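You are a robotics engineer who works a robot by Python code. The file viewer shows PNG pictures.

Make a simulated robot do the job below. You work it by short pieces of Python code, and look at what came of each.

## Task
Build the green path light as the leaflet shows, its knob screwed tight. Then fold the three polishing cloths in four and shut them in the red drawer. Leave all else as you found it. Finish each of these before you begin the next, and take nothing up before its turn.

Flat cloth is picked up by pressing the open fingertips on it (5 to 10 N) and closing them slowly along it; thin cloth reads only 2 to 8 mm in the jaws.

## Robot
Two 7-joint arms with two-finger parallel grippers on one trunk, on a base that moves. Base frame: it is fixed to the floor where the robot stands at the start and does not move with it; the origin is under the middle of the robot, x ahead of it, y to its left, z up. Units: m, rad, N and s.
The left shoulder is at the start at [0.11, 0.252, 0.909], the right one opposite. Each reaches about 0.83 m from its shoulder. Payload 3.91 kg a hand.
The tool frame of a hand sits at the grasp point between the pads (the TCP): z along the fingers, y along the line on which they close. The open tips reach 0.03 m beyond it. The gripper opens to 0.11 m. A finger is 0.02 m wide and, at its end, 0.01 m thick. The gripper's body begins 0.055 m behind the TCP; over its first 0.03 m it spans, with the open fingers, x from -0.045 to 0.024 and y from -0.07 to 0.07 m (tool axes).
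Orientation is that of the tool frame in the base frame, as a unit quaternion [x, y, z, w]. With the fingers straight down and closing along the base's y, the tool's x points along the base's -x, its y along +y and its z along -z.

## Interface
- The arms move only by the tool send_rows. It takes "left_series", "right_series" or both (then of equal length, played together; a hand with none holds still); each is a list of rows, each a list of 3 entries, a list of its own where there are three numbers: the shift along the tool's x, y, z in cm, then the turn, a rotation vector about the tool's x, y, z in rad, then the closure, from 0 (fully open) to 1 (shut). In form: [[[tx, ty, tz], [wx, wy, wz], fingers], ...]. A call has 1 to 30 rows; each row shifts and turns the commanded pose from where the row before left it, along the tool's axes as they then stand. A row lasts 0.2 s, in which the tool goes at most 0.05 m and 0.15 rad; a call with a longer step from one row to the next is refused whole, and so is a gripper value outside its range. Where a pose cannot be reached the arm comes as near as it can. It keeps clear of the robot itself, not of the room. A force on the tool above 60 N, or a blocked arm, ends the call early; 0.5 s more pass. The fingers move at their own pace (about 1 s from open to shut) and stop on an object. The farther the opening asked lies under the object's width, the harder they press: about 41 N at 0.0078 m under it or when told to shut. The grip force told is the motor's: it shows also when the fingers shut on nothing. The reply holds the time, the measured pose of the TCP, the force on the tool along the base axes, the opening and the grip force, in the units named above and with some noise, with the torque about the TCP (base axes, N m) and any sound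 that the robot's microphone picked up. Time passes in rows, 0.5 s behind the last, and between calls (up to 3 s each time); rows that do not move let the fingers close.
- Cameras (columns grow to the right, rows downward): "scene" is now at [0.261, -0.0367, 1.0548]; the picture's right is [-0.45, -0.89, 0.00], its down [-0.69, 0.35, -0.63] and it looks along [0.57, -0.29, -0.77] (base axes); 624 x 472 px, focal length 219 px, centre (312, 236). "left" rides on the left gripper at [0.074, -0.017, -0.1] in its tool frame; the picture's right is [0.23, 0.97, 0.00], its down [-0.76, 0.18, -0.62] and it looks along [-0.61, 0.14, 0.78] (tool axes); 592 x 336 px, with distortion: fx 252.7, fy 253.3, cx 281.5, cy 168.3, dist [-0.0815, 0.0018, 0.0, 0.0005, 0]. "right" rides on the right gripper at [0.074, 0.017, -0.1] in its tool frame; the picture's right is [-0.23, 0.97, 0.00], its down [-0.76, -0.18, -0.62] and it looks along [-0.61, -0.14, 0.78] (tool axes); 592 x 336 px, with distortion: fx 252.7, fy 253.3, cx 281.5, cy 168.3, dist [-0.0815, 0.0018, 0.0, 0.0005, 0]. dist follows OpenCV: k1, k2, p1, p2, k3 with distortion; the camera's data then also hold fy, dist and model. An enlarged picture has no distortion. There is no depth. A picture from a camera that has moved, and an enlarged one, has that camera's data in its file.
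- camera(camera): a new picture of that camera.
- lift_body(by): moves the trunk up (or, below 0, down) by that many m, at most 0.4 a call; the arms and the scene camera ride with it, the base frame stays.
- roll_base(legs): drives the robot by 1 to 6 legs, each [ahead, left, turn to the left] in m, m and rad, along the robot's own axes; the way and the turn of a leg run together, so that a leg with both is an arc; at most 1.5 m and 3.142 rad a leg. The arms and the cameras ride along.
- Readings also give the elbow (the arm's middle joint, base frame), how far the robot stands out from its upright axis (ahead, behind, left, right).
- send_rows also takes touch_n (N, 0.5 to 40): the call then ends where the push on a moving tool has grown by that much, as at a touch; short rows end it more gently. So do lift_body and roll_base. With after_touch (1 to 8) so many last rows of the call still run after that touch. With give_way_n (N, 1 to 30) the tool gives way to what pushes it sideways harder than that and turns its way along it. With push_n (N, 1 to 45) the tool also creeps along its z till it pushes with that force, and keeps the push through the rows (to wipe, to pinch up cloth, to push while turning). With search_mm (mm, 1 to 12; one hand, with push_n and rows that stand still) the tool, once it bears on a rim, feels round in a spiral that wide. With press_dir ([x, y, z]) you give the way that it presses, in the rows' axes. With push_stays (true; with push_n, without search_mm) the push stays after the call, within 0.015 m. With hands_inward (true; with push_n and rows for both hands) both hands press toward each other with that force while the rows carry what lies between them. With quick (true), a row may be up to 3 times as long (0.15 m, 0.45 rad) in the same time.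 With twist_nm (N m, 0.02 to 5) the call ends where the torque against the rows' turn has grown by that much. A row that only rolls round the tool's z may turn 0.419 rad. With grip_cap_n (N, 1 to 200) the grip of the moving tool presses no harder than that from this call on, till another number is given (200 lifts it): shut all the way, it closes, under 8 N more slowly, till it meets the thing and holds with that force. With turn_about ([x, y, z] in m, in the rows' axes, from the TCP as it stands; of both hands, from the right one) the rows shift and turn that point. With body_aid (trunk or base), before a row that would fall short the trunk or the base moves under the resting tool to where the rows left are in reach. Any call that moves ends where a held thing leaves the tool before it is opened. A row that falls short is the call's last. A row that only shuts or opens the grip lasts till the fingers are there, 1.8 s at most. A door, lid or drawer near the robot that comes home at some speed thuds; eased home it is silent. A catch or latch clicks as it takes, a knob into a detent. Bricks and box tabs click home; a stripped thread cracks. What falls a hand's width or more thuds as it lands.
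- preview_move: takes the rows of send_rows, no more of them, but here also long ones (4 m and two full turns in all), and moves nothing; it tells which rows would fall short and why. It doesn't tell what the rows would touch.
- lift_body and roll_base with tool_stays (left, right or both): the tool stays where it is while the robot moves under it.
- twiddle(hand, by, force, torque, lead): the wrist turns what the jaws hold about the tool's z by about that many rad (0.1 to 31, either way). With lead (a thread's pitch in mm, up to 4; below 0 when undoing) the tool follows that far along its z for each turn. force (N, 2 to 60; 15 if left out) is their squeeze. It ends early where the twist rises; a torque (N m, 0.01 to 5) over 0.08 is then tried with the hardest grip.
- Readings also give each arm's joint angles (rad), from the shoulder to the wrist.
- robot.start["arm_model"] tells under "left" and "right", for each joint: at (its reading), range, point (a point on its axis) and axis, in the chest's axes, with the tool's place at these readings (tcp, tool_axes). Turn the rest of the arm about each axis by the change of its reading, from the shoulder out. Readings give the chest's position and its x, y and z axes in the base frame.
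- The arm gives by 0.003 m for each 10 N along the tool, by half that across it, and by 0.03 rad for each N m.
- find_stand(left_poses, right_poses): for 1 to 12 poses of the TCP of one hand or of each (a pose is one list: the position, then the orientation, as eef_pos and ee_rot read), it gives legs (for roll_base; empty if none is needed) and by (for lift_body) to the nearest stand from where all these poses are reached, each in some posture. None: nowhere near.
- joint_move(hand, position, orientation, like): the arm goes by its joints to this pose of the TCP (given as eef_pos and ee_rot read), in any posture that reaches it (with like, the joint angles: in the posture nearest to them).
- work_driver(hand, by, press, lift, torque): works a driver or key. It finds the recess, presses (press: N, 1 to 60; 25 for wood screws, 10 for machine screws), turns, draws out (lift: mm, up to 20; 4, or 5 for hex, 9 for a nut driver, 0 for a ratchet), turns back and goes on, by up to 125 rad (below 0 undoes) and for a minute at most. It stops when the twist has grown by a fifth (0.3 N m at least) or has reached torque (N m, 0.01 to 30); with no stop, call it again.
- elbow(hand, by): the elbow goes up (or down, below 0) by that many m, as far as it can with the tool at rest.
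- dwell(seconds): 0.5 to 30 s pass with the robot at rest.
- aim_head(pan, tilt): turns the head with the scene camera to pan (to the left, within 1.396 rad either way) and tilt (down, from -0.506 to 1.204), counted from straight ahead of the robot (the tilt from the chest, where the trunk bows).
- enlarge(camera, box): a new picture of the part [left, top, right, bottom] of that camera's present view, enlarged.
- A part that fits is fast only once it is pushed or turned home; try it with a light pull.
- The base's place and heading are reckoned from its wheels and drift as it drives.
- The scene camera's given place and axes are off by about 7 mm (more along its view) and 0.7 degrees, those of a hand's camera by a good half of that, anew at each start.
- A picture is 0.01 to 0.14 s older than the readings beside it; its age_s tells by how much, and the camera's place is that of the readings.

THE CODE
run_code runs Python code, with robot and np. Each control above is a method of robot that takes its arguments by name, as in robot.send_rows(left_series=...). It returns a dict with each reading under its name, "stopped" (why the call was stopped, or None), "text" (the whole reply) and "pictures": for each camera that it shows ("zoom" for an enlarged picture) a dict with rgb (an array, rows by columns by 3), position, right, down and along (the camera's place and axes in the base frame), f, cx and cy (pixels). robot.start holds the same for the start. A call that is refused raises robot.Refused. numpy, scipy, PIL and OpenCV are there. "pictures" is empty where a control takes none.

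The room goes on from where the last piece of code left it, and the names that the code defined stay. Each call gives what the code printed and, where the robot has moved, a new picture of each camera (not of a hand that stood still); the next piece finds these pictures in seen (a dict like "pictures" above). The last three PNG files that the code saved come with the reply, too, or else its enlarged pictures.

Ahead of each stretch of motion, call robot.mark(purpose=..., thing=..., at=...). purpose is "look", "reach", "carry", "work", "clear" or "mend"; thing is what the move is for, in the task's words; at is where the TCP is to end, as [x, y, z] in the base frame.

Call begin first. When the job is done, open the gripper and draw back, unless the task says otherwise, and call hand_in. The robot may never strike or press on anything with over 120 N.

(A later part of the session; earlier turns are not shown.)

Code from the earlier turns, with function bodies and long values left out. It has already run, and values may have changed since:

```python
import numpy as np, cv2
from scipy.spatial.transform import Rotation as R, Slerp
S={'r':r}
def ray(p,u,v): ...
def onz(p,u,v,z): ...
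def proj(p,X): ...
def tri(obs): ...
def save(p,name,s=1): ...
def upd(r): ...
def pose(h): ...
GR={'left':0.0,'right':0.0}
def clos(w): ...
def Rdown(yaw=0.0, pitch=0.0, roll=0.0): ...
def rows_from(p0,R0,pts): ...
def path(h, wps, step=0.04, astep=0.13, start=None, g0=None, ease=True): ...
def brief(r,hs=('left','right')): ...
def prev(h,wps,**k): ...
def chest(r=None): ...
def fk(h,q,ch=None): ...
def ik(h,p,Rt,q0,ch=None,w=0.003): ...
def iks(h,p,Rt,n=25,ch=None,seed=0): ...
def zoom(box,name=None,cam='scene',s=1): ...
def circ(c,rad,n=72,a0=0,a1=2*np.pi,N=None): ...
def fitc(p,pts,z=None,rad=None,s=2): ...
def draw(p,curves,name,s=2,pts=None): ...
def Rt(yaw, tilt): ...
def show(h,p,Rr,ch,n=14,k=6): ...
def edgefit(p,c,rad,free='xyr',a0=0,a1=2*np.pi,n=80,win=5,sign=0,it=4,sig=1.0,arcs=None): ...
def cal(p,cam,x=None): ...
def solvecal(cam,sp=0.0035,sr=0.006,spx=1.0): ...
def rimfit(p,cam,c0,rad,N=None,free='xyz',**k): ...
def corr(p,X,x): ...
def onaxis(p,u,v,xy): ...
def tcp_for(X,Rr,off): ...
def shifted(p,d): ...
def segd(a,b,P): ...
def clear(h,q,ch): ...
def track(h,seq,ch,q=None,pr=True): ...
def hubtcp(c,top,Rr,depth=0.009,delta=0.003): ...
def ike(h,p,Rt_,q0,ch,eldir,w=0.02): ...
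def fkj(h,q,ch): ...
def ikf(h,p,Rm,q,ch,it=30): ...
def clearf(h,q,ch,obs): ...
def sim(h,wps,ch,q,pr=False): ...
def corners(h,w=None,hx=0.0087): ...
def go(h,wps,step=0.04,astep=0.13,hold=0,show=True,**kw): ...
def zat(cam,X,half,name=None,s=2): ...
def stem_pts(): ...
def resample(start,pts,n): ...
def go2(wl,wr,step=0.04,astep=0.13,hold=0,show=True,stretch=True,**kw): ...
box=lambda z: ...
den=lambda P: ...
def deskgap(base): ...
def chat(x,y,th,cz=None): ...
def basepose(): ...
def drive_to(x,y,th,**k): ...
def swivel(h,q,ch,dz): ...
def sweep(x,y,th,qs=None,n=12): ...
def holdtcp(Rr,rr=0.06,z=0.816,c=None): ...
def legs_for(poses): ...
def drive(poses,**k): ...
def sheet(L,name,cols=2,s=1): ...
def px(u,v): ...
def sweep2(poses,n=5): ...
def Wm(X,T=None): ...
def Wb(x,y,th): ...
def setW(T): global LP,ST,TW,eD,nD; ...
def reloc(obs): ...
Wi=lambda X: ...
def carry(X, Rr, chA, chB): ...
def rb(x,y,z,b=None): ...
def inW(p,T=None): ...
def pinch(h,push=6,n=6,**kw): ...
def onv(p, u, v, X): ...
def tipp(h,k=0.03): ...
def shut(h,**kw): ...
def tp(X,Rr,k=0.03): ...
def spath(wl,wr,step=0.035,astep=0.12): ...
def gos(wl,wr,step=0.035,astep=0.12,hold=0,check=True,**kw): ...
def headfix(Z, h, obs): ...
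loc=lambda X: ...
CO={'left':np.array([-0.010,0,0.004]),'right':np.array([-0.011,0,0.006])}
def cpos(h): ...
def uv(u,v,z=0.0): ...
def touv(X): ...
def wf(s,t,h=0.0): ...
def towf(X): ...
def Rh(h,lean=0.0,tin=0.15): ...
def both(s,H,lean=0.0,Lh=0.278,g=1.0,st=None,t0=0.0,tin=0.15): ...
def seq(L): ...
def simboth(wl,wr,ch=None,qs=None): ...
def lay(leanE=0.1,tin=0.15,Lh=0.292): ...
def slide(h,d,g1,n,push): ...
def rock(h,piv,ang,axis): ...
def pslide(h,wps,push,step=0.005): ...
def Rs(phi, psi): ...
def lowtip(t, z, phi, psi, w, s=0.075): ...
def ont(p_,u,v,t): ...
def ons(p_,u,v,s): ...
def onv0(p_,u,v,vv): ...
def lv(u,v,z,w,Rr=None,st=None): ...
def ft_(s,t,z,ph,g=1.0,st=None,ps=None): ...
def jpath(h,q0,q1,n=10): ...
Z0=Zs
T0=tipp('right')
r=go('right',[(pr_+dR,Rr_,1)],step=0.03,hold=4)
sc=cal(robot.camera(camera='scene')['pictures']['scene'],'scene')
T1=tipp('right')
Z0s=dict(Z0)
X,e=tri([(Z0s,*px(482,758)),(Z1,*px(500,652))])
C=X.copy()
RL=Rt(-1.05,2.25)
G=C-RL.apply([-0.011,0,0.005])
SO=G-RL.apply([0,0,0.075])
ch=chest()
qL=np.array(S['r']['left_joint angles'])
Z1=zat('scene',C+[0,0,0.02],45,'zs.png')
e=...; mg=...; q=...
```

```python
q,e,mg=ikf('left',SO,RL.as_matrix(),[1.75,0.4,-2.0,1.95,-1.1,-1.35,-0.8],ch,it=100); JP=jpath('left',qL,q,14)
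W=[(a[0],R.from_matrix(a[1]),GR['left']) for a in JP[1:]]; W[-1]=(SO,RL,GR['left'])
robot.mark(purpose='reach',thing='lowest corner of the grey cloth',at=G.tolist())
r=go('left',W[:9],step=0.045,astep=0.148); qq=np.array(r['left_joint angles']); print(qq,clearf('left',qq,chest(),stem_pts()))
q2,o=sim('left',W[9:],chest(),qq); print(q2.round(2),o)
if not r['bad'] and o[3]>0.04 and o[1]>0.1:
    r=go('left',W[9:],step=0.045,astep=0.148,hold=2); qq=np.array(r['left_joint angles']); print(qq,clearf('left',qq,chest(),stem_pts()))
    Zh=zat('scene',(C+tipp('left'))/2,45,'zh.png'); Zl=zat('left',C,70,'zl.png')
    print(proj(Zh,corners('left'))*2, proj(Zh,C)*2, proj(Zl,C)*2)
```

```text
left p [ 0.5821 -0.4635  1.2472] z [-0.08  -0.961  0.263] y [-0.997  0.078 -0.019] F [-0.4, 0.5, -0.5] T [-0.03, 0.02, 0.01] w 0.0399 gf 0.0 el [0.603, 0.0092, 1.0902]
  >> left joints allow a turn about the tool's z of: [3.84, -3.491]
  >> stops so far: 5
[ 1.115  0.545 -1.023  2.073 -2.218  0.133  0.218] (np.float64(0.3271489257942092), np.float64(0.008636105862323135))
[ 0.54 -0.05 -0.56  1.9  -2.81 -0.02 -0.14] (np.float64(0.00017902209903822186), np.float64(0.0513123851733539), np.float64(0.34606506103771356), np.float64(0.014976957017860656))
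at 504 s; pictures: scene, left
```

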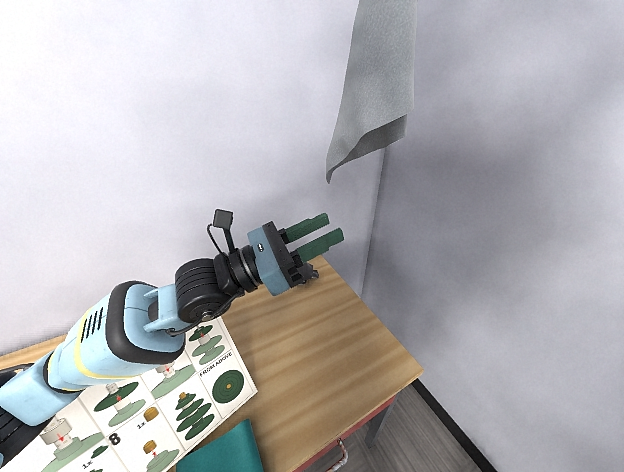

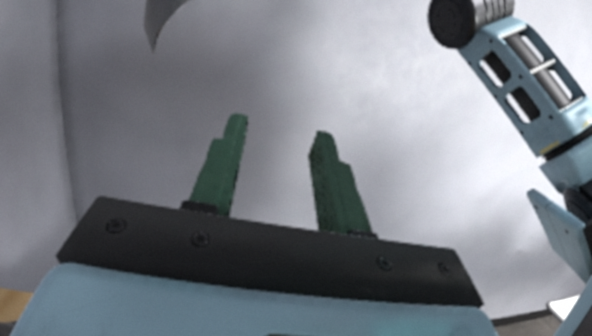

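```python
ch=chest(); qq=np.array(S['r']['left_joint angles'])
for dz in (0.03,0.06,0.1,0.14):
    q2=swivel('left',qq,ch,dz); print(dz,q2.round(2),fkj('left',q2,ch)[2][3].round(3),np.round(clearf('left',q2,ch,stem_pts()),3))
for s in (0.3,0.5,0.75,1.0):
    q2=qq+(q-qq)*s; p,Rm,pts,_=fkj('left',q2,ch); print(s,q2.round(2),p.round(3),Rm[:,2].round(2),pts[3].round(2),np.round(clearf('left',q2,ch,stem_pts()),3))
sc2=cal(robot.camera(camera='scene')['pictures']['scene'],'scene')
a=np.hstack([sc['rgb'][300:472,0:300],sc2['rgb'][300:472,0:300]]); save(a,'cmp.png',2)
```

```text
0.03 [ 1.19  0.58 -1.12  2.07 -2.8   0.08  0.85] [0.613 0.015 1.11 ] [0.325 0.011]
0.06 [ 1.19  0.58 -1.12  2.07 -2.8   0.08  0.85] [0.613 0.015 1.11 ] [0.325 0.011]
0.1 [ 1.19  0.58 -1.12  2.07 -2.8   0.08  0.85] [0.613 0.015 1.11 ] [0.325 0.011]
0.14 [ 1.19  0.58 -1.12  2.07 -2.8   0.08  0.85] [0.613 0.015 1.11 ] [0.325 0.011]
0.3 [ 1.3   0.49 -1.31  2.02 -1.87 -0.32 -0.1 ] [ 0.532 -0.481  1.273] [-0.21 -0.84  0.49] [ 0.62 -0.02  1.13] [0.366 0.019]
0.5 [ 1.43  0.45 -1.5   1.99 -1.63 -0.61 -0.31] [ 0.536 -0.488  1.277] [-0.13 -0.79  0.6 ] [ 0.63 -0.04  1.16] [0.391 0.04 ]
0.75 [ 1.58  0.41 -1.74  1.95 -1.34 -0.99 -0.58] [ 0.575 -0.491  1.263] [ 0.1  -0.75  0.65] [ 0.64 -0.06  1.2 ] [0.422 0.073]
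1.0 [ 1.74  0.36 -1.98  1.9  -1.04 -1.36 -0.84] [ 0.64  -0.474  1.237] [ 0.39 -0.67  0.63] [ 0.65 -0.07  1.24] [0.444 0.089]
at 504 s; pictures: cmp.png
```

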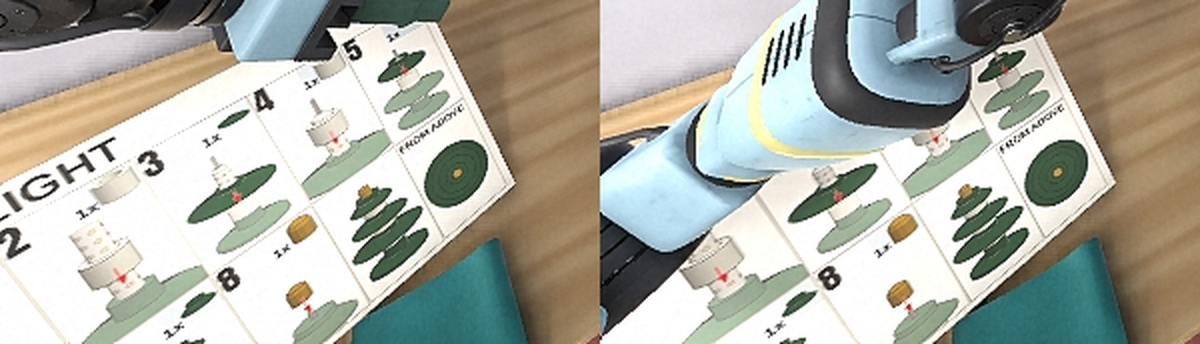

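```python
robot.mark(purpose='reach',thing='lowest corner of the grey cloth',at=G.tolist())
done=False
for seed in ([1.65,0.4,-1.9,1.95,-1.1,-1.25,-0.85],[1.5,0.43,-1.7,1.9,-1.2,-1.1,-0.95]):
    q,e,mg=ikf('left',SO,RL.as_matrix(),seed,ch,it=100); print(q.round(2),[round(float(a[3]),3) for a in jpath('left',qq,q,6)])
    try:
        r=upd(robot.joint_move(hand='left',position=SO.tolist(),orientation=RL.as_quat().tolist(),like=q.tolist())); brief(r); print(r['left_joint angles']); done=True; break
    except robot.Refused as ex: print('refused',ex)
if done:
    Zh=zat('scene',(C+tipp('left'))/2,45,'zh.png'); Zl=zat('left',C,70,'zl.png')
    print(proj(Zh,corners('left'))*2, proj(Zh,C)*2, proj(Zl,C)*2)
```

```text
[ 1.65  0.39 -1.88  1.9  -1.09 -1.28 -0.89] [0.009, 0.012, 0.018, 0.032, 0.048, 0.067, 0.078]
refused it found no way there; nothing moved
[ 1.48  0.43 -1.69  1.9  -1.17 -1.13 -0.96] [0.009, 0.01, 0.012, 0.018, 0.027, 0.036, 0.048]
refused it found no way there; nothing moved
at 504 s; pictures: scene
```

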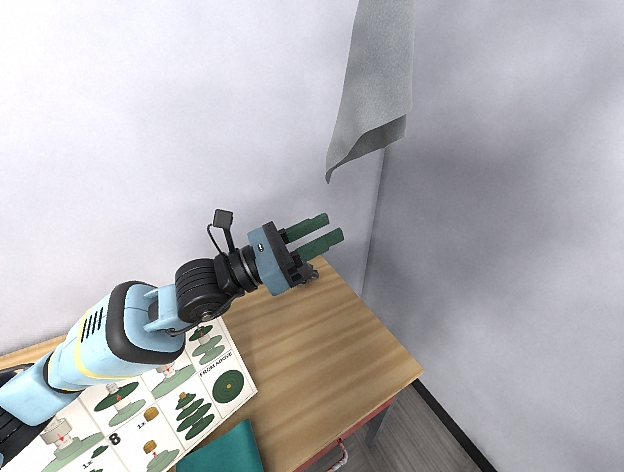

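```python
def simfine(h,wps,q,n=1):
    p0,Rm,_,_=fkj(h,np.array(q,float),ch); pts=path(h,wps,step=0.02,astep=0.06,start=(p0,R.from_matrix(Rm))); cl=[]
    for p,Rr,g in pts:
        q,e,mg=ikf(h,p,Rr.as_matrix(),q,ch); cl.append(clearf(h,q,ch,stem_pts())[1])
    return q,min(cl),cl[-1]
print('check of model',simfine('left',W[:9],qL))
p0,Rm0,pts0,axs0=fkj('left',qq,ch); wr=pts0[5]
for d6 in (0.4,0.6):
  for dw in ([0,0,0],[0,0,0.04],[-0.02,0,0.04]):
    rot=R.from_rotvec(-d6*axs0[5]); Wp=[]
    for s in (0.25,0.5,0.75,1): 
        ro=R.from_rotvec(-d6*s*axs0[5]); Wp.append((wr+np.array(dw)*s+ro.apply(p0-wr),ro*R.from_matrix(Rm0),0.6))
    q2,c0,c1=simfine('left',Wp,qq); print(d6,dw,Wp[-1][0].round(3),Wp[-1][1].apply([0,0,1]).round(2),q2.round(2),round(c0,3),round(c1,3),fkj('left',q2,ch)[2][3].round(2))
    q3=swivel('left',q2,ch,0.12); print('    up',q3.round(2),np.round(clearf('left',q3,ch,stem_pts()),3)); print('    SO',simfine('left',[(SO,RL,0.6)],q3))
```

```text
check of model (array([ 1.1162,  0.5489, -1.0235,  2.0777, -2.2288,  0.1306,  0.231 ]), np.float64(0.008554521107600993), np.float64(0.008554521107600993))
0.4 [0, 0, 0] [ 0.568 -0.429  1.312] [-0.15 -0.78  0.61] [ 1.11  0.54 -1.02  2.07 -2.23 -0.26  0.23] 0.009 0.009 [0.6  0.01 1.09]
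    up [ 1.6   0.66 -1.59  2.07 -1.66 -0.69 -0.13] [0.354 0.088]
    SO (array([ 1.3442,  0.4315, -1.5379,  1.9029, -1.23  , -1.0075, -1.0184]), np.float64(0.02313966179690541), np.float64(0.02313966179690541))
0.4 [0, 0, 0.04] [ 0.568 -0.429  1.352] [-0.15 -0.78  0.61] [ 1.15  0.5  -0.93  2.09 -2.19 -0.15  0.24] 0.009 0.01 [ 0.61 -0.01  1.1 ]
    up [ 1.61  0.66 -1.47  2.09 -1.59 -0.59 -0.15] [0.357 0.095]
    SO (array([ 1.3243,  0.4307, -1.5152,  1.9029, -1.2383, -0.9891, -1.0261]), np.float64(0.020626179654312835), np.float64(0.020626179654312835))
0.4 [-0.02, 0, 0.04] [ 0.548 -0.429  1.352] [-0.15 -0.78  0.61] [ 1.07  0.44 -0.86  2.14 -2.23 -0.05  0.22] 0.009 0.011 [ 0.6  -0.02  1.07]
    up [ 1.52  0.63 -1.38  2.14 -1.52 -0.51 -0.28] [0.351 0.072]
    SO (array([ 1.2664,  0.426 , -1.4494,  1.9029, -1.2622, -0.9353, -1.0479]), np.float64(0.01563160234010677), np.float64(0.01563160234010677))
0.6 [0, 0, 0] [ 0.563 -0.403  1.338] [-0.18 -0.64  0.75] [ 1.1   0.53 -1.    2.07 -2.25 -0.45  0.25] 0.009 0.009 [0.6  0.01 1.08]
    up [ 1.58  0.66 -1.56  2.07 -1.77 -0.86 -0.06] [0.35  0.083]
    SO (array([ 1.3268,  0.4308, -1.5181,  1.9029, -1.2372, -0.9915, -1.0251]), np.float64(0.02092508484010873), np.float64(0.02092508484010873))
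0.6 [0, 0, 0.04] [ 0.563 -0.403  1.378] [-0.18 -0.64  0.75] [ 1.13  0.49 -0.91  2.09 -2.21 -0.34  0.25] 0.009 0.011 [ 0.61 -0.01  1.09]
    up [ 1.6   0.66 -1.46  2.09 -1.69 -0.77 -0.07] [0.356 0.092]
    SO (array([ 1.3118,  0.43  , -1.5011,  1.9029, -1.2435, -0.9776, -1.0308]), np.float64(0.01925149434012731), np.float64(0.01925149434012731))
0.6 [-0.02, 0, 0.04] [ 0.543 -0.403  1.378] [-0.18 -0.64  0.75] [ 1.07  0.44 -0.86  2.14 -2.23 -0.26  0.21] 0.009 0.011 [ 0.6  -0.02  1.07]
    up [ 1.51  0.63 -1.37  2.14 -1.67 -0.69 -0.16] [0.351 0.07 ]
    SO (array([ 1.2401,  0.4227, -1.4194,  1.9029, -1.273 , -0.9105, -1.0576]), np.float64(0.014284229264312776), np.float64(0.014629545912360112))
at 504 s; pictures: none, as the robot has not moved
```

```python
def trace(h,wps,q):
    for w in wps:
        p0,Rm,_,_=fkj(h,np.array(q,float),ch); pts=path(h,[w],step=0.02,astep=0.06,start=(p0,R.from_matrix(Rm))); o=[]
        for p,Rr,g in pts:
            q,e,mg=ikf(h,p,Rr.as_matrix(),q,ch); o.append((e,mg,clearf(h,q,ch,stem_pts())[1]))
        o=np.array(o); print('  ',np.round(p,3),'e %.3f mg %.2f leaf %.3f'%(o[:,0].max(),o[:,1].min(),o[:,2].min()),q.round(2),'el',fkj(h,q,ch)[2][3].round(2))
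    return q
q1=trace('left',[(SO,RL,.6),(G,RL,1)],qq)
Rhang=Rt(-1.6,0.6); HP=tp([0.68,-0.33,1.41],Rhang)
for mid in ([(G+[-0.02,0.03,0.16],Rt(-1.0,1.7),1),(G+[0,0.1,0.17],Rt(-1.1,1.1),1)],[(G+[-0.04,0.0,0.18],Rt(-1.05,1.9),1),(G+[-0.03,0.06,0.19],Rt(-1.1,1.2),1)],[(G+[-0.06,0.0,0.1],Rt(-1.05,1.6),1),(G+[-0.03,0.06,0.17],Rt(-1.1,1.0),1)]):
    print('back'); trace('left',mid+[(HP,Rhang,1)],q1)
print('high'); ro=R.from_rotvec(-0.3*axs0[5]); q2=trace('left',[(wr+ro.apply(p0-wr),ro*R.from_matrix(Rm0),0.6)],qq); q3=swivel('left',q2,ch,0.2); print(q3.round(2)); q4=trace('left',[(SO,RL,.6),(G,RL,1)],q3)
trace('left',[(G+[0,0.1,0.15],Rt(-1.3,1.5),1),(HP,Rhang,1)],q4)
```

```text
[ 0.64  -0.473  1.236] e 0.000 mg 0.03 leaf 0.010 [ 0.53 -0.05 -0.56  1.9  -2.84 -0.02 -0.12] el [ 0.43 -0.12  0.95]
   [ 0.669 -0.524  1.283] e 0.000 mg 0.02 leaf 0.111 [ 0.72 -0.18 -0.53  1.71 -2.84  0.02 -0.12] el [ 0.46 -0.18  0.99]
back
   [ 0.649 -0.494  1.443] e 0.023 mg 0.00 leaf 0.120 [ 1.2  -0.4  -0.22  1.91 -2.86  1.29 -0.07] el [ 0.52 -0.27  1.12]
   [ 0.669 -0.424  1.453] e 0.000 mg 0.01 leaf 0.137 [ 1.6  -0.18 -0.17  1.71 -2.57  1.97  0.14] el [ 0.59 -0.22  1.24]
   [ 0.68  -0.313  1.435] e 0.000 mg 0.00 leaf 0.140 [ 1.91  0.38 -0.61  1.39 -1.49  2.   -0.07] el [ 0.64 -0.05  1.33]
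back
   [ 0.629 -0.524  1.463] e 0.022 mg 0.01 leaf 0.120 [ 1.18 -0.38 -0.33  1.86 -2.86  0.99 -0.01] el [ 0.52 -0.26  1.11]
   [ 0.639 -0.464  1.473] e 0.000 mg 0.01 leaf 0.136 [ 1.6  -0.32 -0.18  1.71 -2.72  1.89  0.13] el [ 0.57 -0.26  1.24]
   [ 0.68  -0.313  1.435] e 0.000 mg 0.01 leaf 0.155 [ 1.92  0.4  -0.63  1.39 -1.47  1.99 -0.07] el [ 0.64 -0.05  1.33]
back
   [ 0.609 -0.524  1.383] e 0.028 mg 0.00 leaf 0.121 [ 1.08 -0.39 -0.36  1.96 -2.86  1.33 -0.  ] el [ 0.5  -0.26  1.09]
   [ 0.639 -0.464  1.453] e 0.000 mg 0.00 leaf 0.141 [ 1.67 -0.24 -0.26  1.61 -2.57  2.    0.23] el [ 0.58 -0.24  1.26]
   [ 0.68  -0.313  1.435] e 0.000 mg 0.02 leaf 0.165 [ 1.92  0.39 -0.63  1.39 -1.48  1.99 -0.07] el [ 0.64 -0.05  1.33]
high
   [ 0.571 -0.44   1.297] e 0.000 mg 0.44 leaf 0.009 [ 1.12  0.55 -1.02  2.07 -2.22 -0.17  0.22] el [0.6  0.01 1.09]
[ 1.91  0.61 -1.94  2.07 -1.47 -0.87 -0.17]
   [ 0.64  -0.473  1.236] e 0.000 mg 0.44 leaf 0.077 [ 1.64  0.39 -1.88  1.9  -1.09 -1.28 -0.89] el [ 0.64 -0.06  1.21]
   [ 0.669 -0.524  1.283] e 0.000 mg 0.65 leaf 0.083 [ 1.72  0.28 -1.8   1.71 -1.   -1.16 -0.84] el [ 0.64 -0.1   1.24]
   [ 0.669 -0.424  1.433] e 0.000 mg 0.29 leaf 0.113 [ 2.67  0.63 -2.12  1.92  0.18 -0.13 -1.04] el [0.55 0.06 1.47]
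   [ 0.68  -0.313  1.435] e 0.000 mg 0.00 leaf 0.328 [ 2.95  0.41 -2.49  1.39 -0.13  1.22 -0.76] el [0.48 0.02 1.54]
at 504 s; pictures: none, as the robot has not moved
```

```python
robot.mark(purpose='reach',thing='lowest corner of the grey cloth',at=G.tolist())
ro=R.from_rotvec(-0.3*axs0[5]); pl_,Rl_=pose('left'); w_=pl_-(p0-wr)
r=go('left',[(w_+ro.apply(pl_-w_),ro*Rl_,GR['left'])],astep=0.1,show=False); print(r['left_joint angles'])
if r['left_joint angles'][5]<-0.08:
    r=upd(robot.elbow(hand='left',by=0.19)); brief(r,('left',)); print(r['left_joint angles'])
    ch=chest(); qq=np.array(r['left_joint angles']); q4,c0,c1=simfine('left',[(SO,RL,.6)],qq); print(q4.round(2),c0,c1)
    if c0>0.04:
        r=go('left',[(SO,RL,GR['left'])],step=0.035,astep=0.13,hold=2); print(r['left_joint angles'])
        Zh=zat('scene',(C+tipp('left'))/2,45,'zh.png'); Zl=zat('left',C,70,'zl.png')
        print(proj(Zh,corners('left'))*2, proj(Zh,C)*2, proj(Zl,C)*2)
```

```text
[1.105, 0.541, -1.009, 2.077, -2.255, -0.161, 0.25]
left p [ 0.5715 -0.4397  1.2971] z [-0.14  -0.835  0.532] y [-0.99   0.136 -0.048] F [-0.5, 0.2, -0.4] T [-0.03, 0.03, 0.01] w 0.0399 gf 0.1 el [0.6441, 0.015, 1.2712]
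  >> stops so far: 5
[1.843, 0.627, -1.864, 2.07, -1.51, -0.81, -0.171]
[ 1.58  0.41 -1.8   1.9  -1.13 -1.22 -0.92] 0.06608197259188517 0.06608197259188517
left p [ 0.6391 -0.4724  1.2364] z [ 0.384 -0.678  0.627] y [-0.869 -0.495 -0.002] F [-0.4, 0.4, -0.7] T [-0.03, -0.02, -0.06] w 0.0399 gf 0.0 el [0.643, -0.0539, 1.191]
  >> left joints allow a turn about the tool's z of: [2.618, -4.189]
  >> stops so far: 5
[1.574, 0.415, -1.792, 1.911, -1.126, -1.208, -0.929]
[[450.1414 535.5654]
 [486.9846 582.6329]
 [644.9432 589.1139]
 [676.1049 636.3059]] [[697.9032 378.1069]] [[595.6765 346.5518]]
at 509 s; pictures: scene, left, zh.png, zl.png
```

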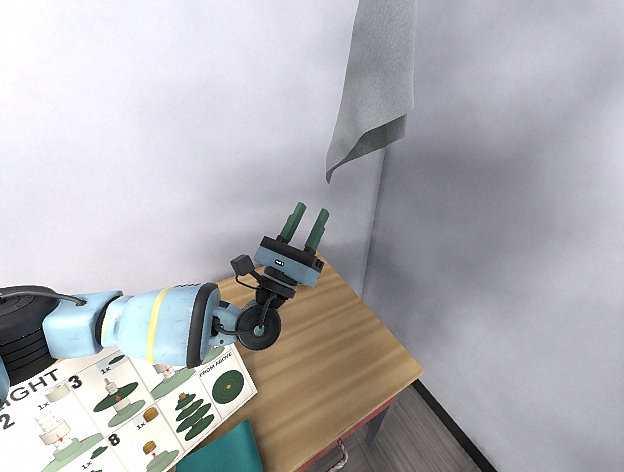

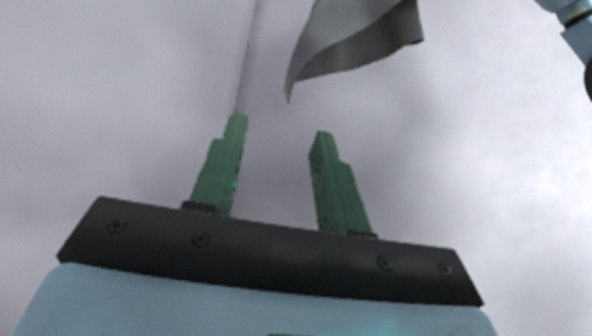

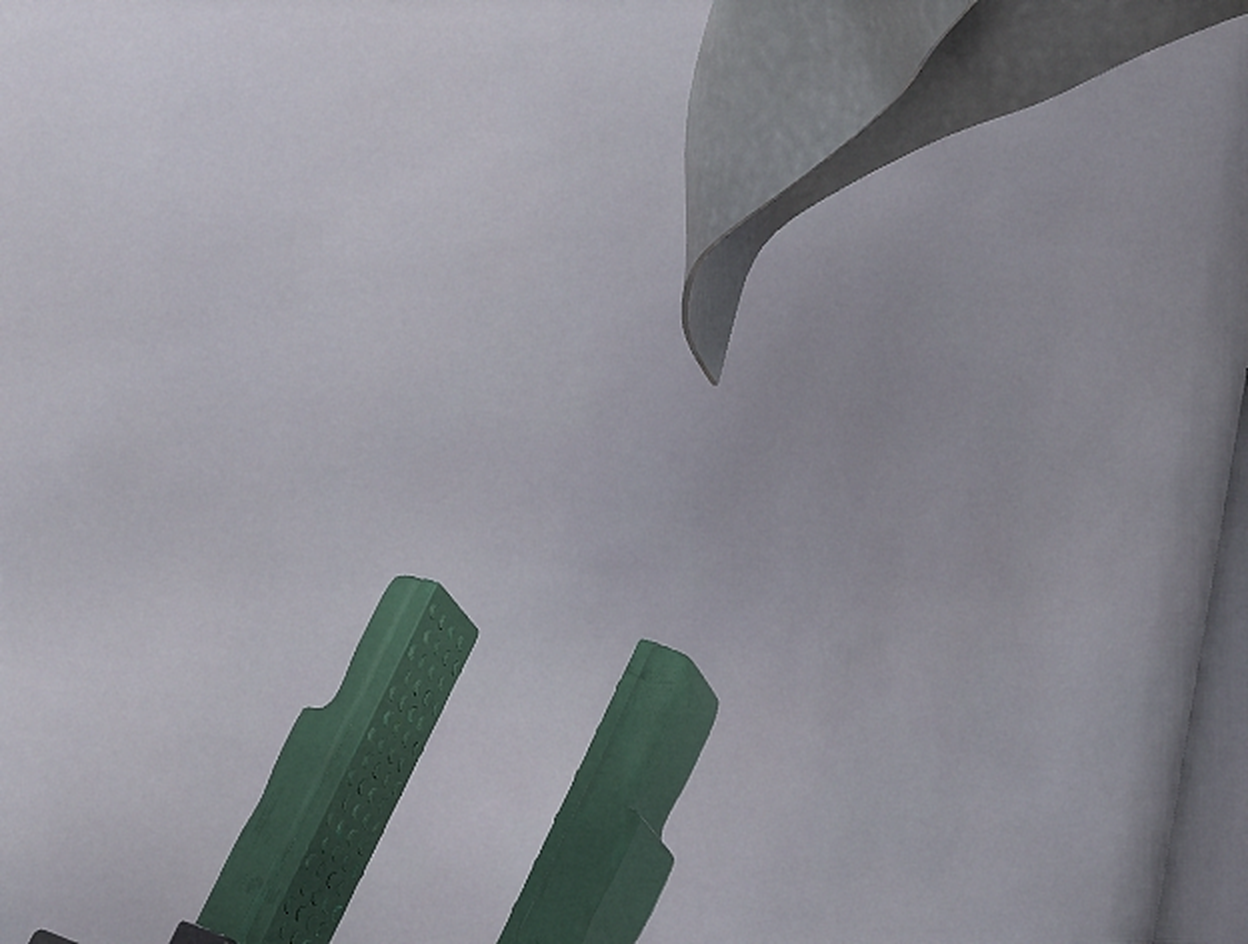

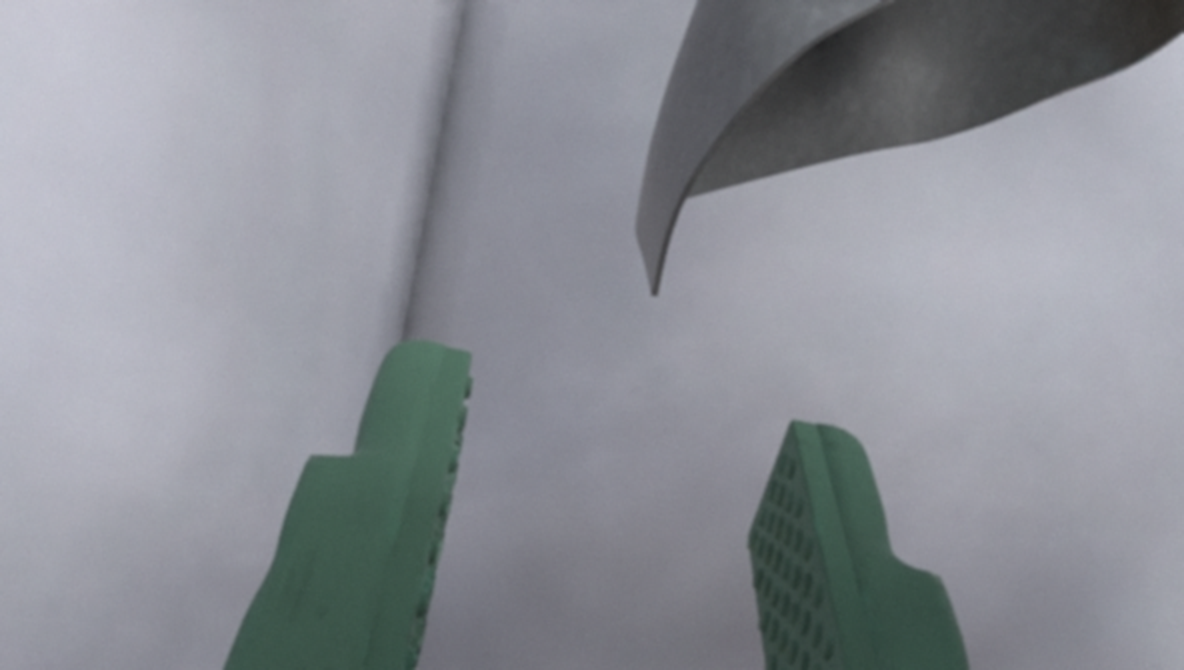

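```python
Zf=headfix(Zh,'left',{0:(437,583),1:(478,633),2:(641,640)})
X,e=tri([(Zf,*px(715,384)),(Zl,*px(655,295))]); p,Rr=pose('left'); print(X.round(4),e,'in tool',Rr.inv().apply(X-p).round(4))
print(proj(Zl,corners('left'))*2)
# edges: far edge kink, near edge
X2,e=tri([(Zf,*px(748,275)),(Zl,*px(637,232))]); print('far edge',Rr.inv().apply(X2-X).round(4),e)
X3,e=tri([(Zf,*px(905,90)),(Zl,*px(790,62))]); print('near edge',Rr.inv().apply(X3-X).round(4),e)
```

```text
offset [-9. 49.]
[ 0.6664 -0.534   1.2877] [0.0006, 0.0006] in tool [-0.0021  0.0066  0.0844]
[[473.643  349.9207]
 [453.4663 466.884 ]
 [782.7772 415.5151]
 [742.8787 523.9419]]
far edge [ 0.0015 -0.0031  0.0219] [0.0003, 0.0003]
near edge [0.0286 0.0216 0.0463] [0.0025, 0.0025]
at 509 s; pictures: none, as the robot has not moved
```

```python
G=X-Rr.apply([-0.010,0.001,0.005])
robot.mark(purpose='reach',thing='lowest corner of the grey cloth',at=G.tolist())
r=go('left',[(G-Rr.apply([0,0,0.02]),RL,clos(0.04),0.03),(G,RL,clos(0.034),0.01)],hold=1)
Zh=zat('scene',tipp('left'),45,'zh.png'); Zl=zat('left',G,70,'zl.png'); print(proj(Zh,corners('left'))*2)
```

```text
left p [ 0.6628 -0.5249  1.2921] z [ 0.394 -0.673  0.626] y [-0.865 -0.502  0.005] F [-0.1, 0.2, -0.3] T [0.0, -0.01, -0.07] w 0.0339 gf 0.0 el [0.6411, -0.0969, 1.2219]
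  >> left joints allow a turn about the tool's z of: [2.618, -6.283]
  >> stops so far: 5
[[534.7243 437.3762]
 [563.5594 497.8766]
 [705.8564 464.6211]
 [729.449  526.4028]]
at 511 s; pictures: scene, left, zh.png, zl.png
```

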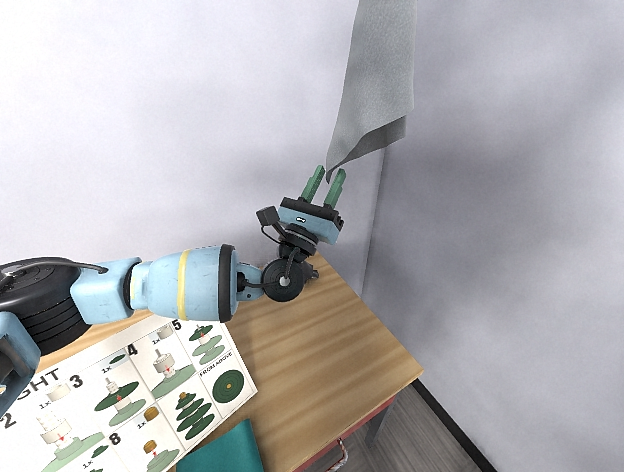

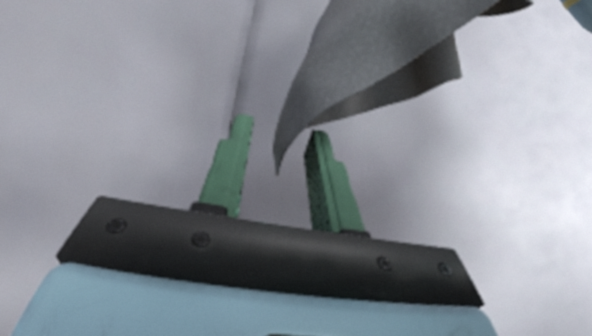

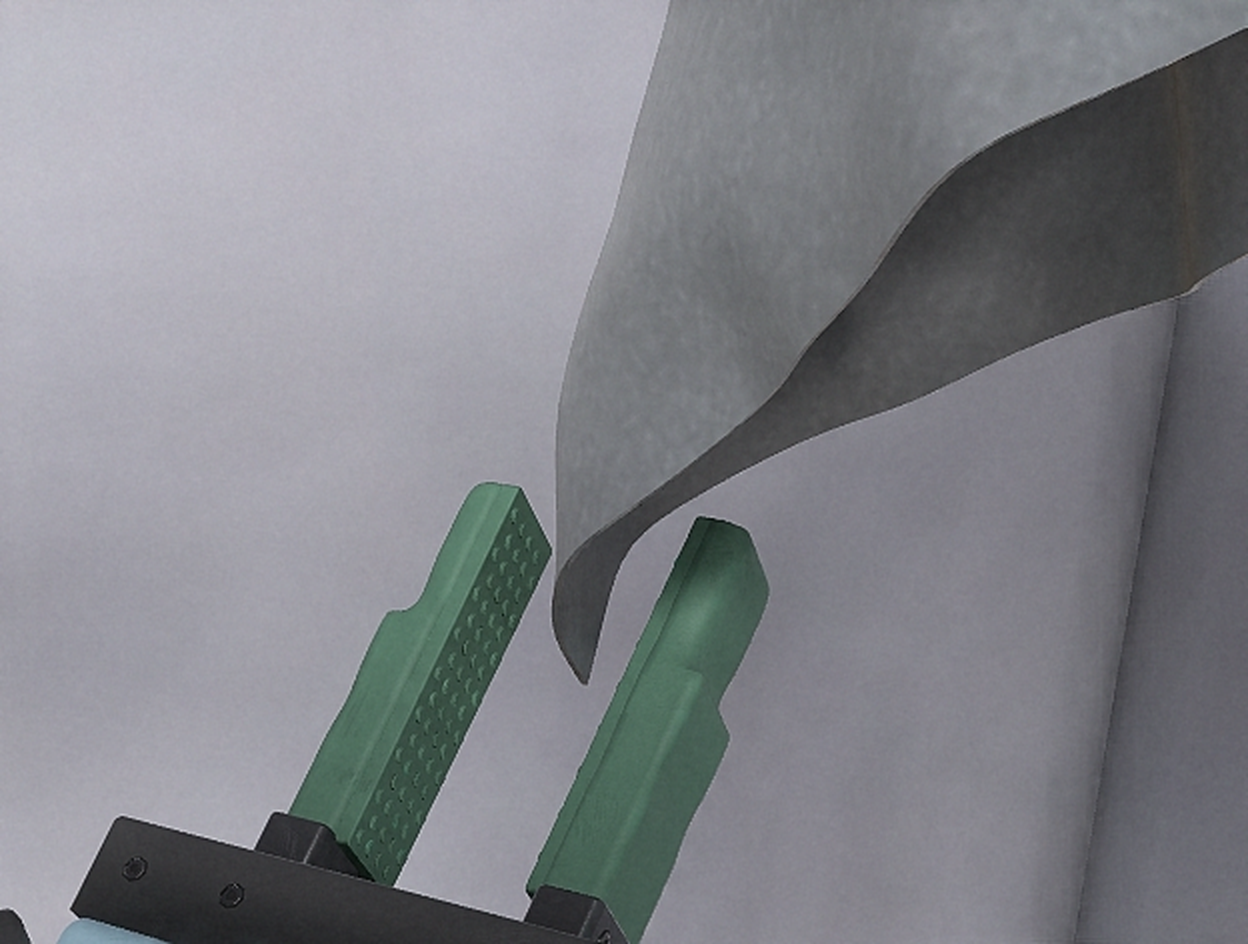

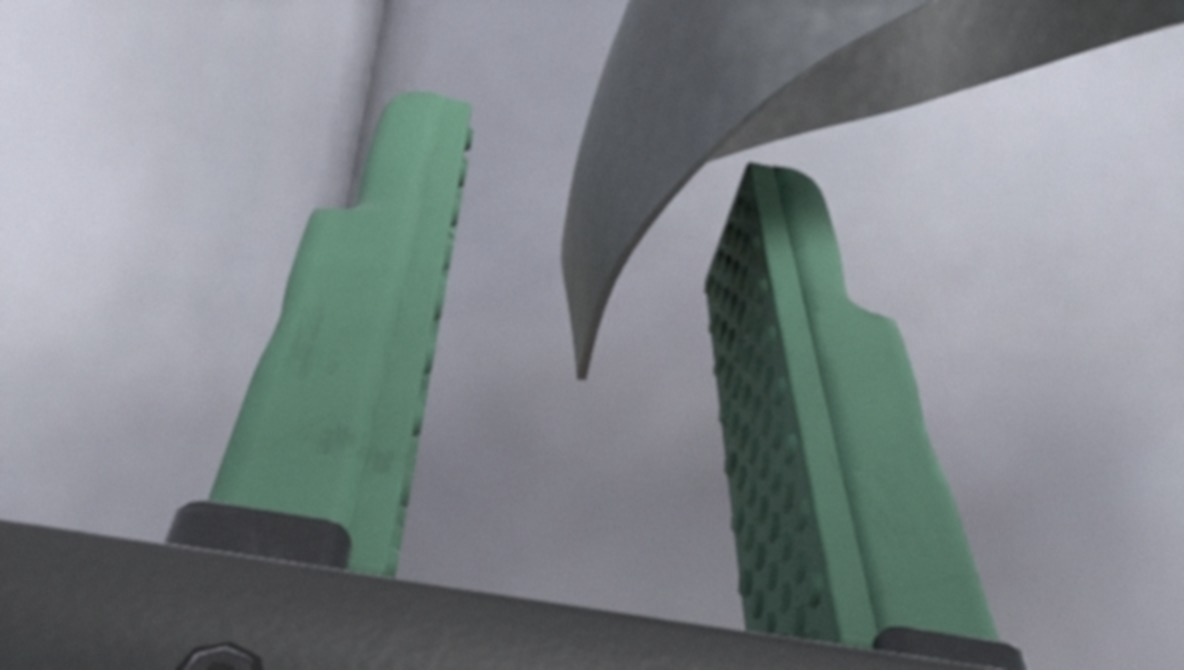

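```python
Zf=headfix(Zh,'left',{0:(519,487),1:(551,549),2:(697,518)})
X,e=tri([(Zf,*px(586,684)),(Zl,*px(582,379))]); p,Rr=pose('left'); co=Rr.inv().apply(X-p); print(co.round(4),e)
r=shut('left'); CO['left']=np.array([co[0],0,co[2]])
ch=chest(); qL=np.array(S['r']['left_joint angles']); qR=np.array(S['r']['right_joint angles']); pl_,Rl_=pose('left')
def score(h,wps,q):
    o=[]; qs=[q]
    p0,Rm,_,_=fkj(h,np.array(q,float),ch); pts=path(h,wps,step=0.03,astep=0.1,start=(p0,R.from_matrix(Rm)))
    for p,Rr,g in pts:
        q,e,mg=ikf(h,p,Rr.as_matrix(),q,ch); o.append((e,mg)); qs.append(q)
    o=np.array(o); qs=np.array(qs); return q,o[:,0].max(),o[:,1].min(),np.abs(np.diff(qs,axis=0)).max(),np.abs(np.diff(qs,axis=0)).sum()
Rhang=Rt(-1.6,0.6); HP=tp([0.68,-0.33,1.41],Rhang); res=[]
for y1 in (-1.3,-1.5,-1.7):
  for t1 in (1.7,1.45):
    for d in ([0,0.07,0.06],[0,0.1,0.12],[-0.03,0.05,0.1]):
        w=[(pl_+d,Rt(y1,t1),1),(HP,Rhang,1)]; q,e,mg,dm,ds=score('left',w,qL); res.append((ds,y1,t1,d)); print(y1,t1,d,q.round(2),round(e,3),round(mg,2),round(dm,2),round(ds,1))
```

```text
offset [-13.  51.]
[-0.0101  0.0012  0.0052] [0.0, 0.0]
left p [ 0.6628 -0.525   1.2921] z [ 0.394 -0.673  0.626] y [-0.865 -0.502  0.005] F [-0.4, 0.2, -0.5] T [-0.02, 0.01, -0.04] w 0.0018 gf 41.1 el [0.6411, -0.0969, 1.2219]
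  >> left joints allow a turn about the tool's z of: [2.618, -6.283]
  >> stops so far: 5
-1.3 1.7 [0, 0.07, 0.06] [ 2.96  0.4  -2.5   1.39 -0.12  1.22 -0.78] 0.0 0.01 0.17 8.1
-1.3 1.7 [0, 0.1, 0.12] [ 2.94  0.42 -2.46  1.39 -0.16  1.22 -0.75] 0.0 0.01 0.29 8.5
-1.3 1.7 [-0.03, 0.05, 0.1] [ 2.93  0.42 -2.46  1.39 -0.16  1.22 -0.74] 0.0 0.02 0.46 8.9
-1.3 1.45 [0, 0.07, 0.06] [ 2.94  0.42 -2.46  1.39 -0.16  1.22 -0.75] 0.0 0.02 0.37 8.8
-1.3 1.45 [0, 0.1, 0.12] [ 2.94  0.42 -2.47  1.39 -0.16  1.22 -0.75] 0.0 0.01 0.5 9.2
-1.3 1.45 [-0.03, 0.05, 0.1] [ 2.94  0.41 -2.47  1.39 -0.15  1.22 -0.75] 0.0 0.01 0.64 9.3
-1.5 1.7 [0, 0.07, 0.06] [ 2.74  0.56 -2.08  1.39 -0.51  1.3  -0.51] 0.0 0.22 0.15 6.3
-1.5 1.7 [0, 0.1, 0.12] [ 2.77  0.55 -2.13  1.39 -0.47  1.29 -0.53] 0.0 0.2 0.16 6.6
-1.5 1.7 [-0.03, 0.05, 0.1] [ 2.86  0.49 -2.31  1.39 -0.31  1.25 -0.64] 0.0 0.1 0.13 6.7
-1.5 1.45 [0, 0.07, 0.06] [ 2.89  0.46 -2.37  1.39 -0.25  1.24 -0.68] 0.0 0.07 0.14 6.8
-1.5 1.45 [0, 0.1, 0.12] [ 2.91  0.45 -2.4   1.39 -0.22  1.23 -0.7 ] 0.0 0.06 0.16 7.1
-1.5 1.45 [-0.03, 0.05, 0.1] [ 2.96  0.4  -2.51  1.39 -0.11  1.22 -0.78] 0.0 0.01 0.14 7.2
-1.7 1.7 [0, 0.07, 0.06] [ 2.93  0.4  -2.57  1.42 -2.86 -1.15  2.14] 0.078 0.0 0.63 10.8
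-1.7 1.7 [0, 0.1, 0.12] [ 2.27  0.61 -1.29  1.39 -1.04  1.61 -0.2 ] 0.0 0.4 0.32 7.8
-1.7 1.7 [-0.03, 0.05, 0.1] [ 2.42  0.63 -1.54  1.39 -0.88  1.49 -0.28] 0.0 0.51 0.21 6.7
-1.7 1.45 [0, 0.07, 0.06] [ 2.55  0.62 -1.75  1.39 -0.75  1.41 -0.35] 0.0 0.42 0.17 6.1
-1.7 1.45 [0, 0.1, 0.12] [ 2.6   0.61 -1.84  1.39 -0.68  1.38 -0.39] 0.0 0.36 0.17 6.3
-1.7 1.45 [-0.03, 0.05, 0.1] [ 2.71  0.58 -2.02  1.39 -0.55  1.32 -0.48] 0.0 0.26 0.15 6.1
at 512 s; pictures: scene, left
```

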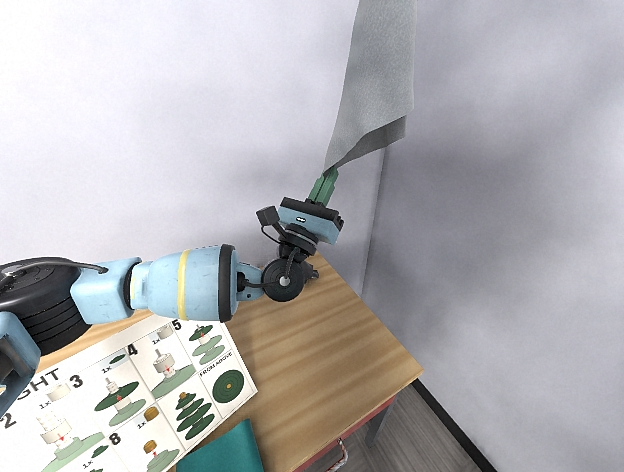

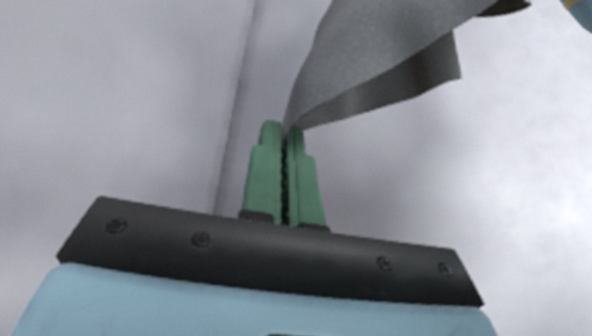

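```python
RR1=Rt(0.9,1.1); RR2=Rt(1.2,0.85)
wl=[(pl_+[0,0.07,0.06],Rt(-1.7,1.45),1),(HP,Rhang,1)]
wr_=[(tp([0.64,-0.65,1.51],RR1),RR1,1),(tp([0.66,-0.62,1.37],RR2),RR2,1)]
trace('right',wr_,qR)
robot.mark(purpose='carry',thing='grey polishing cloth',at=HP.tolist())
r=gos(wl,wr_,step=0.03,astep=0.1,hold=1); print(r.get('left_joint angles'),r.get('right_joint angles'))
```

```text
[ 0.623 -0.671  1.524] e 0.000 mg 0.43 leaf 0.604 [ 2.2   0.56 -1.07  0.81 -0.94  1.58 -0.64] el [ 0.3  -0.75  1.39]
   [ 0.652 -0.641  1.39 ] e 0.000 mg 0.28 leaf 0.553 [ 2.03  0.49 -1.15  0.85 -0.96  1.73 -0.92] el [ 0.34 -0.74  1.35]
left p [ 0.6802 -0.3141  1.4353] z [-0.013 -0.561 -0.828] y [-1.     0.024  0.   ] F [0.0, 0.2, -0.5] T [-0.05, -0.02, 0.01] w 0.0018 gf 41.2 el [0.5652, 0.043, 1.4559]
right p [ 0.652  -0.6408  1.3904] z [ 0.271  0.697 -0.663] y [ 0.933 -0.361  0.002] F [-0.4, -0.2, 0.1] T [-0.02, -0.03, -0.06] w 0.0024 gf 41.3 el [0.3441, -0.7349, 1.349]
  >> left joints allow a turn about the tool's z of: [2.793, -3.665]
  >> right joints allow a turn about the tool's z of: [4.189, -2.094]
  >> stops so far: 5
[2.552, 0.616, -1.754, 1.384, -0.75, 1.414, -0.349] [2.021, 0.485, -1.122, 0.84, -0.979, 1.74, -0.92]
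at 516 s; pictures: scene, right, left
```

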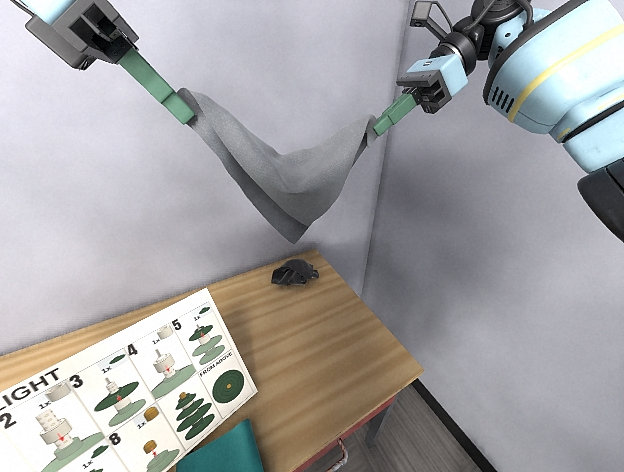

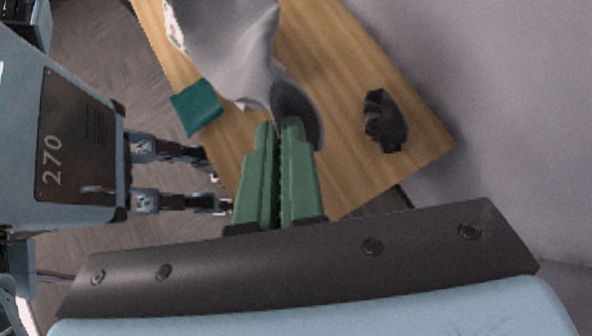

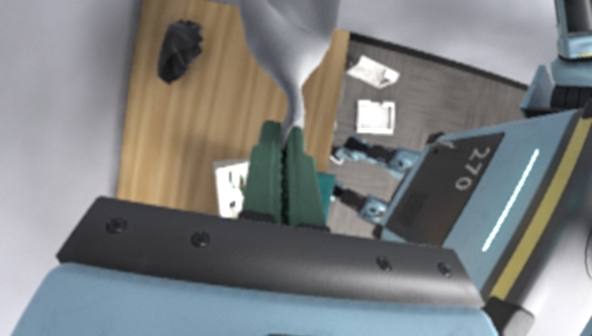

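```python
pr_,Rr_=pose('right'); RR=Rt(1.2,1.3); P1=tp([0.655,-0.55,1.20],RR)
robot.mark(purpose='clear',thing='grey polishing cloth',at=P1.tolist())
rows=[[[0,0,0],[0,0,0],clos(0.04)]]*3
r=upd(robot.send_rows(right_series=rows)); GR['right']=clos(0.04)
trace('right',[(P1,RR,clos(0.04))],np.array(r['right_joint angles']))
Zh=zat('scene',tipp('left')+[0,-0.03,-0.19],110,'zh.png')
```

```text
[ 0.645 -0.577  1.208] e 0.000 mg 0.34 leaf 0.406 [ 1.38  0.72 -0.97  1.47 -0.8   1.12 -1.06] el [ 0.28 -0.79  1.17]
at 518 s; pictures: scene, right, zh.png
```

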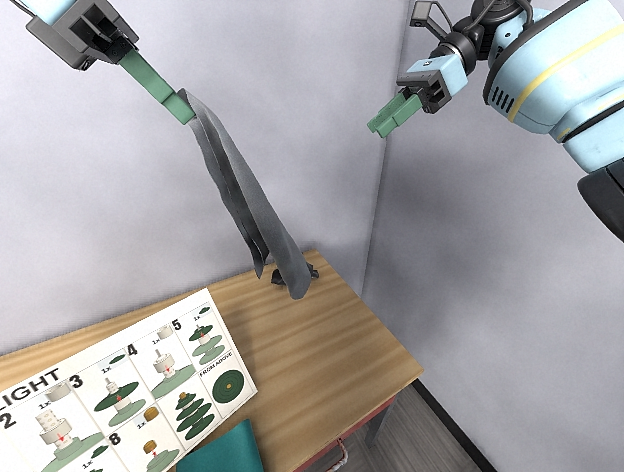

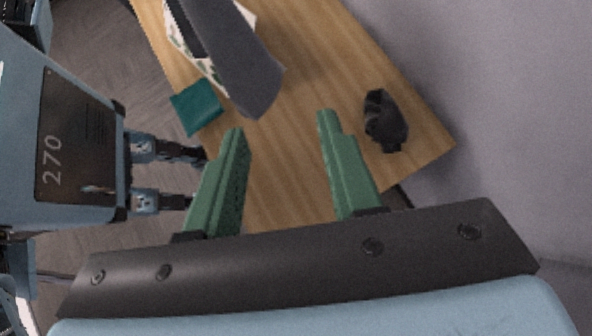

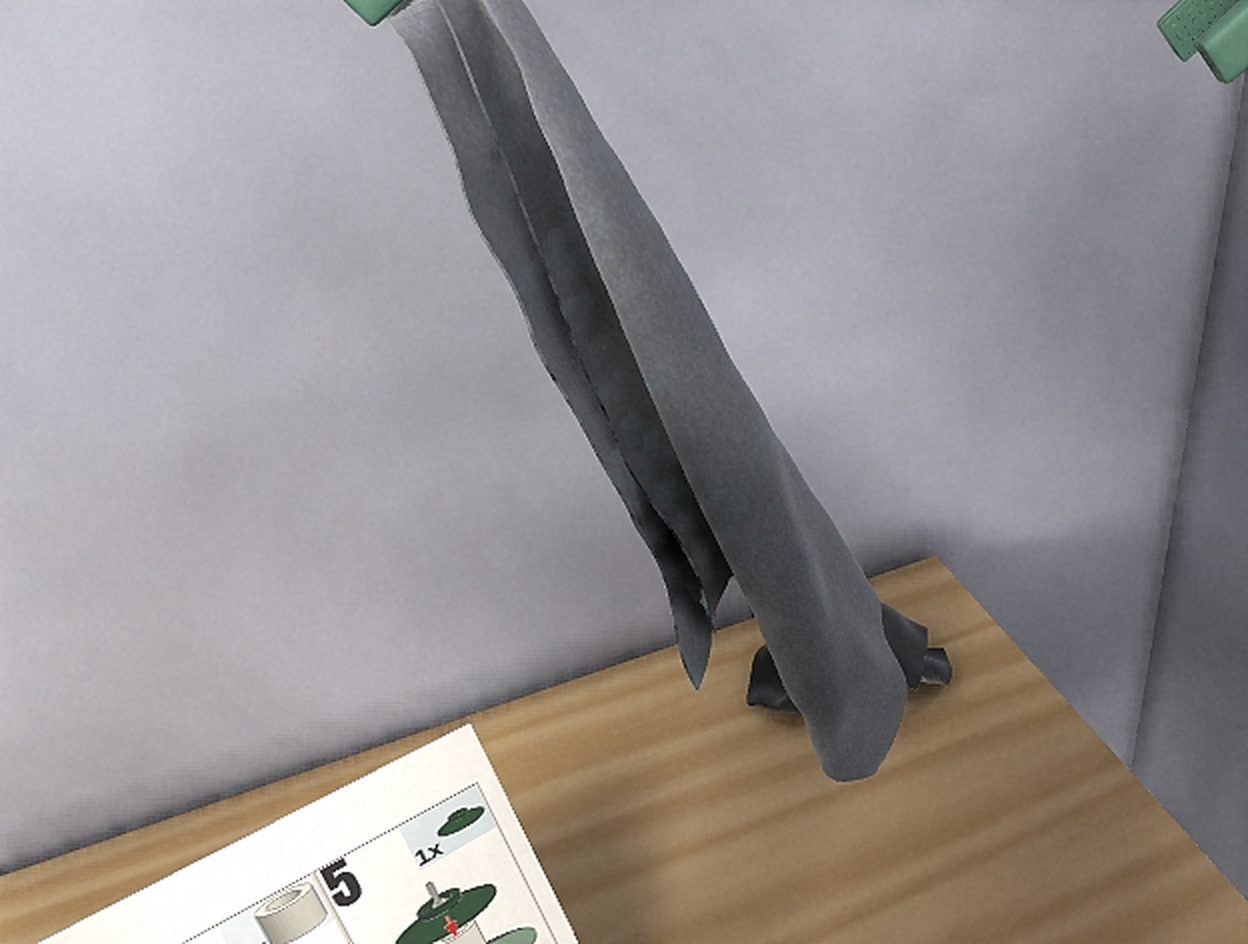

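```python
r=upd(robot.dwell(seconds=2))
Zh=zat('scene',tipp('left')+[0,-0.03,-0.22],95,'zh.png')
Zr=zat('right',tipp('left')+[0,-0.03,-0.25],100,'zr.png')
```

```text
at 523 s; pictures: scene, zh.png, zr.png
```

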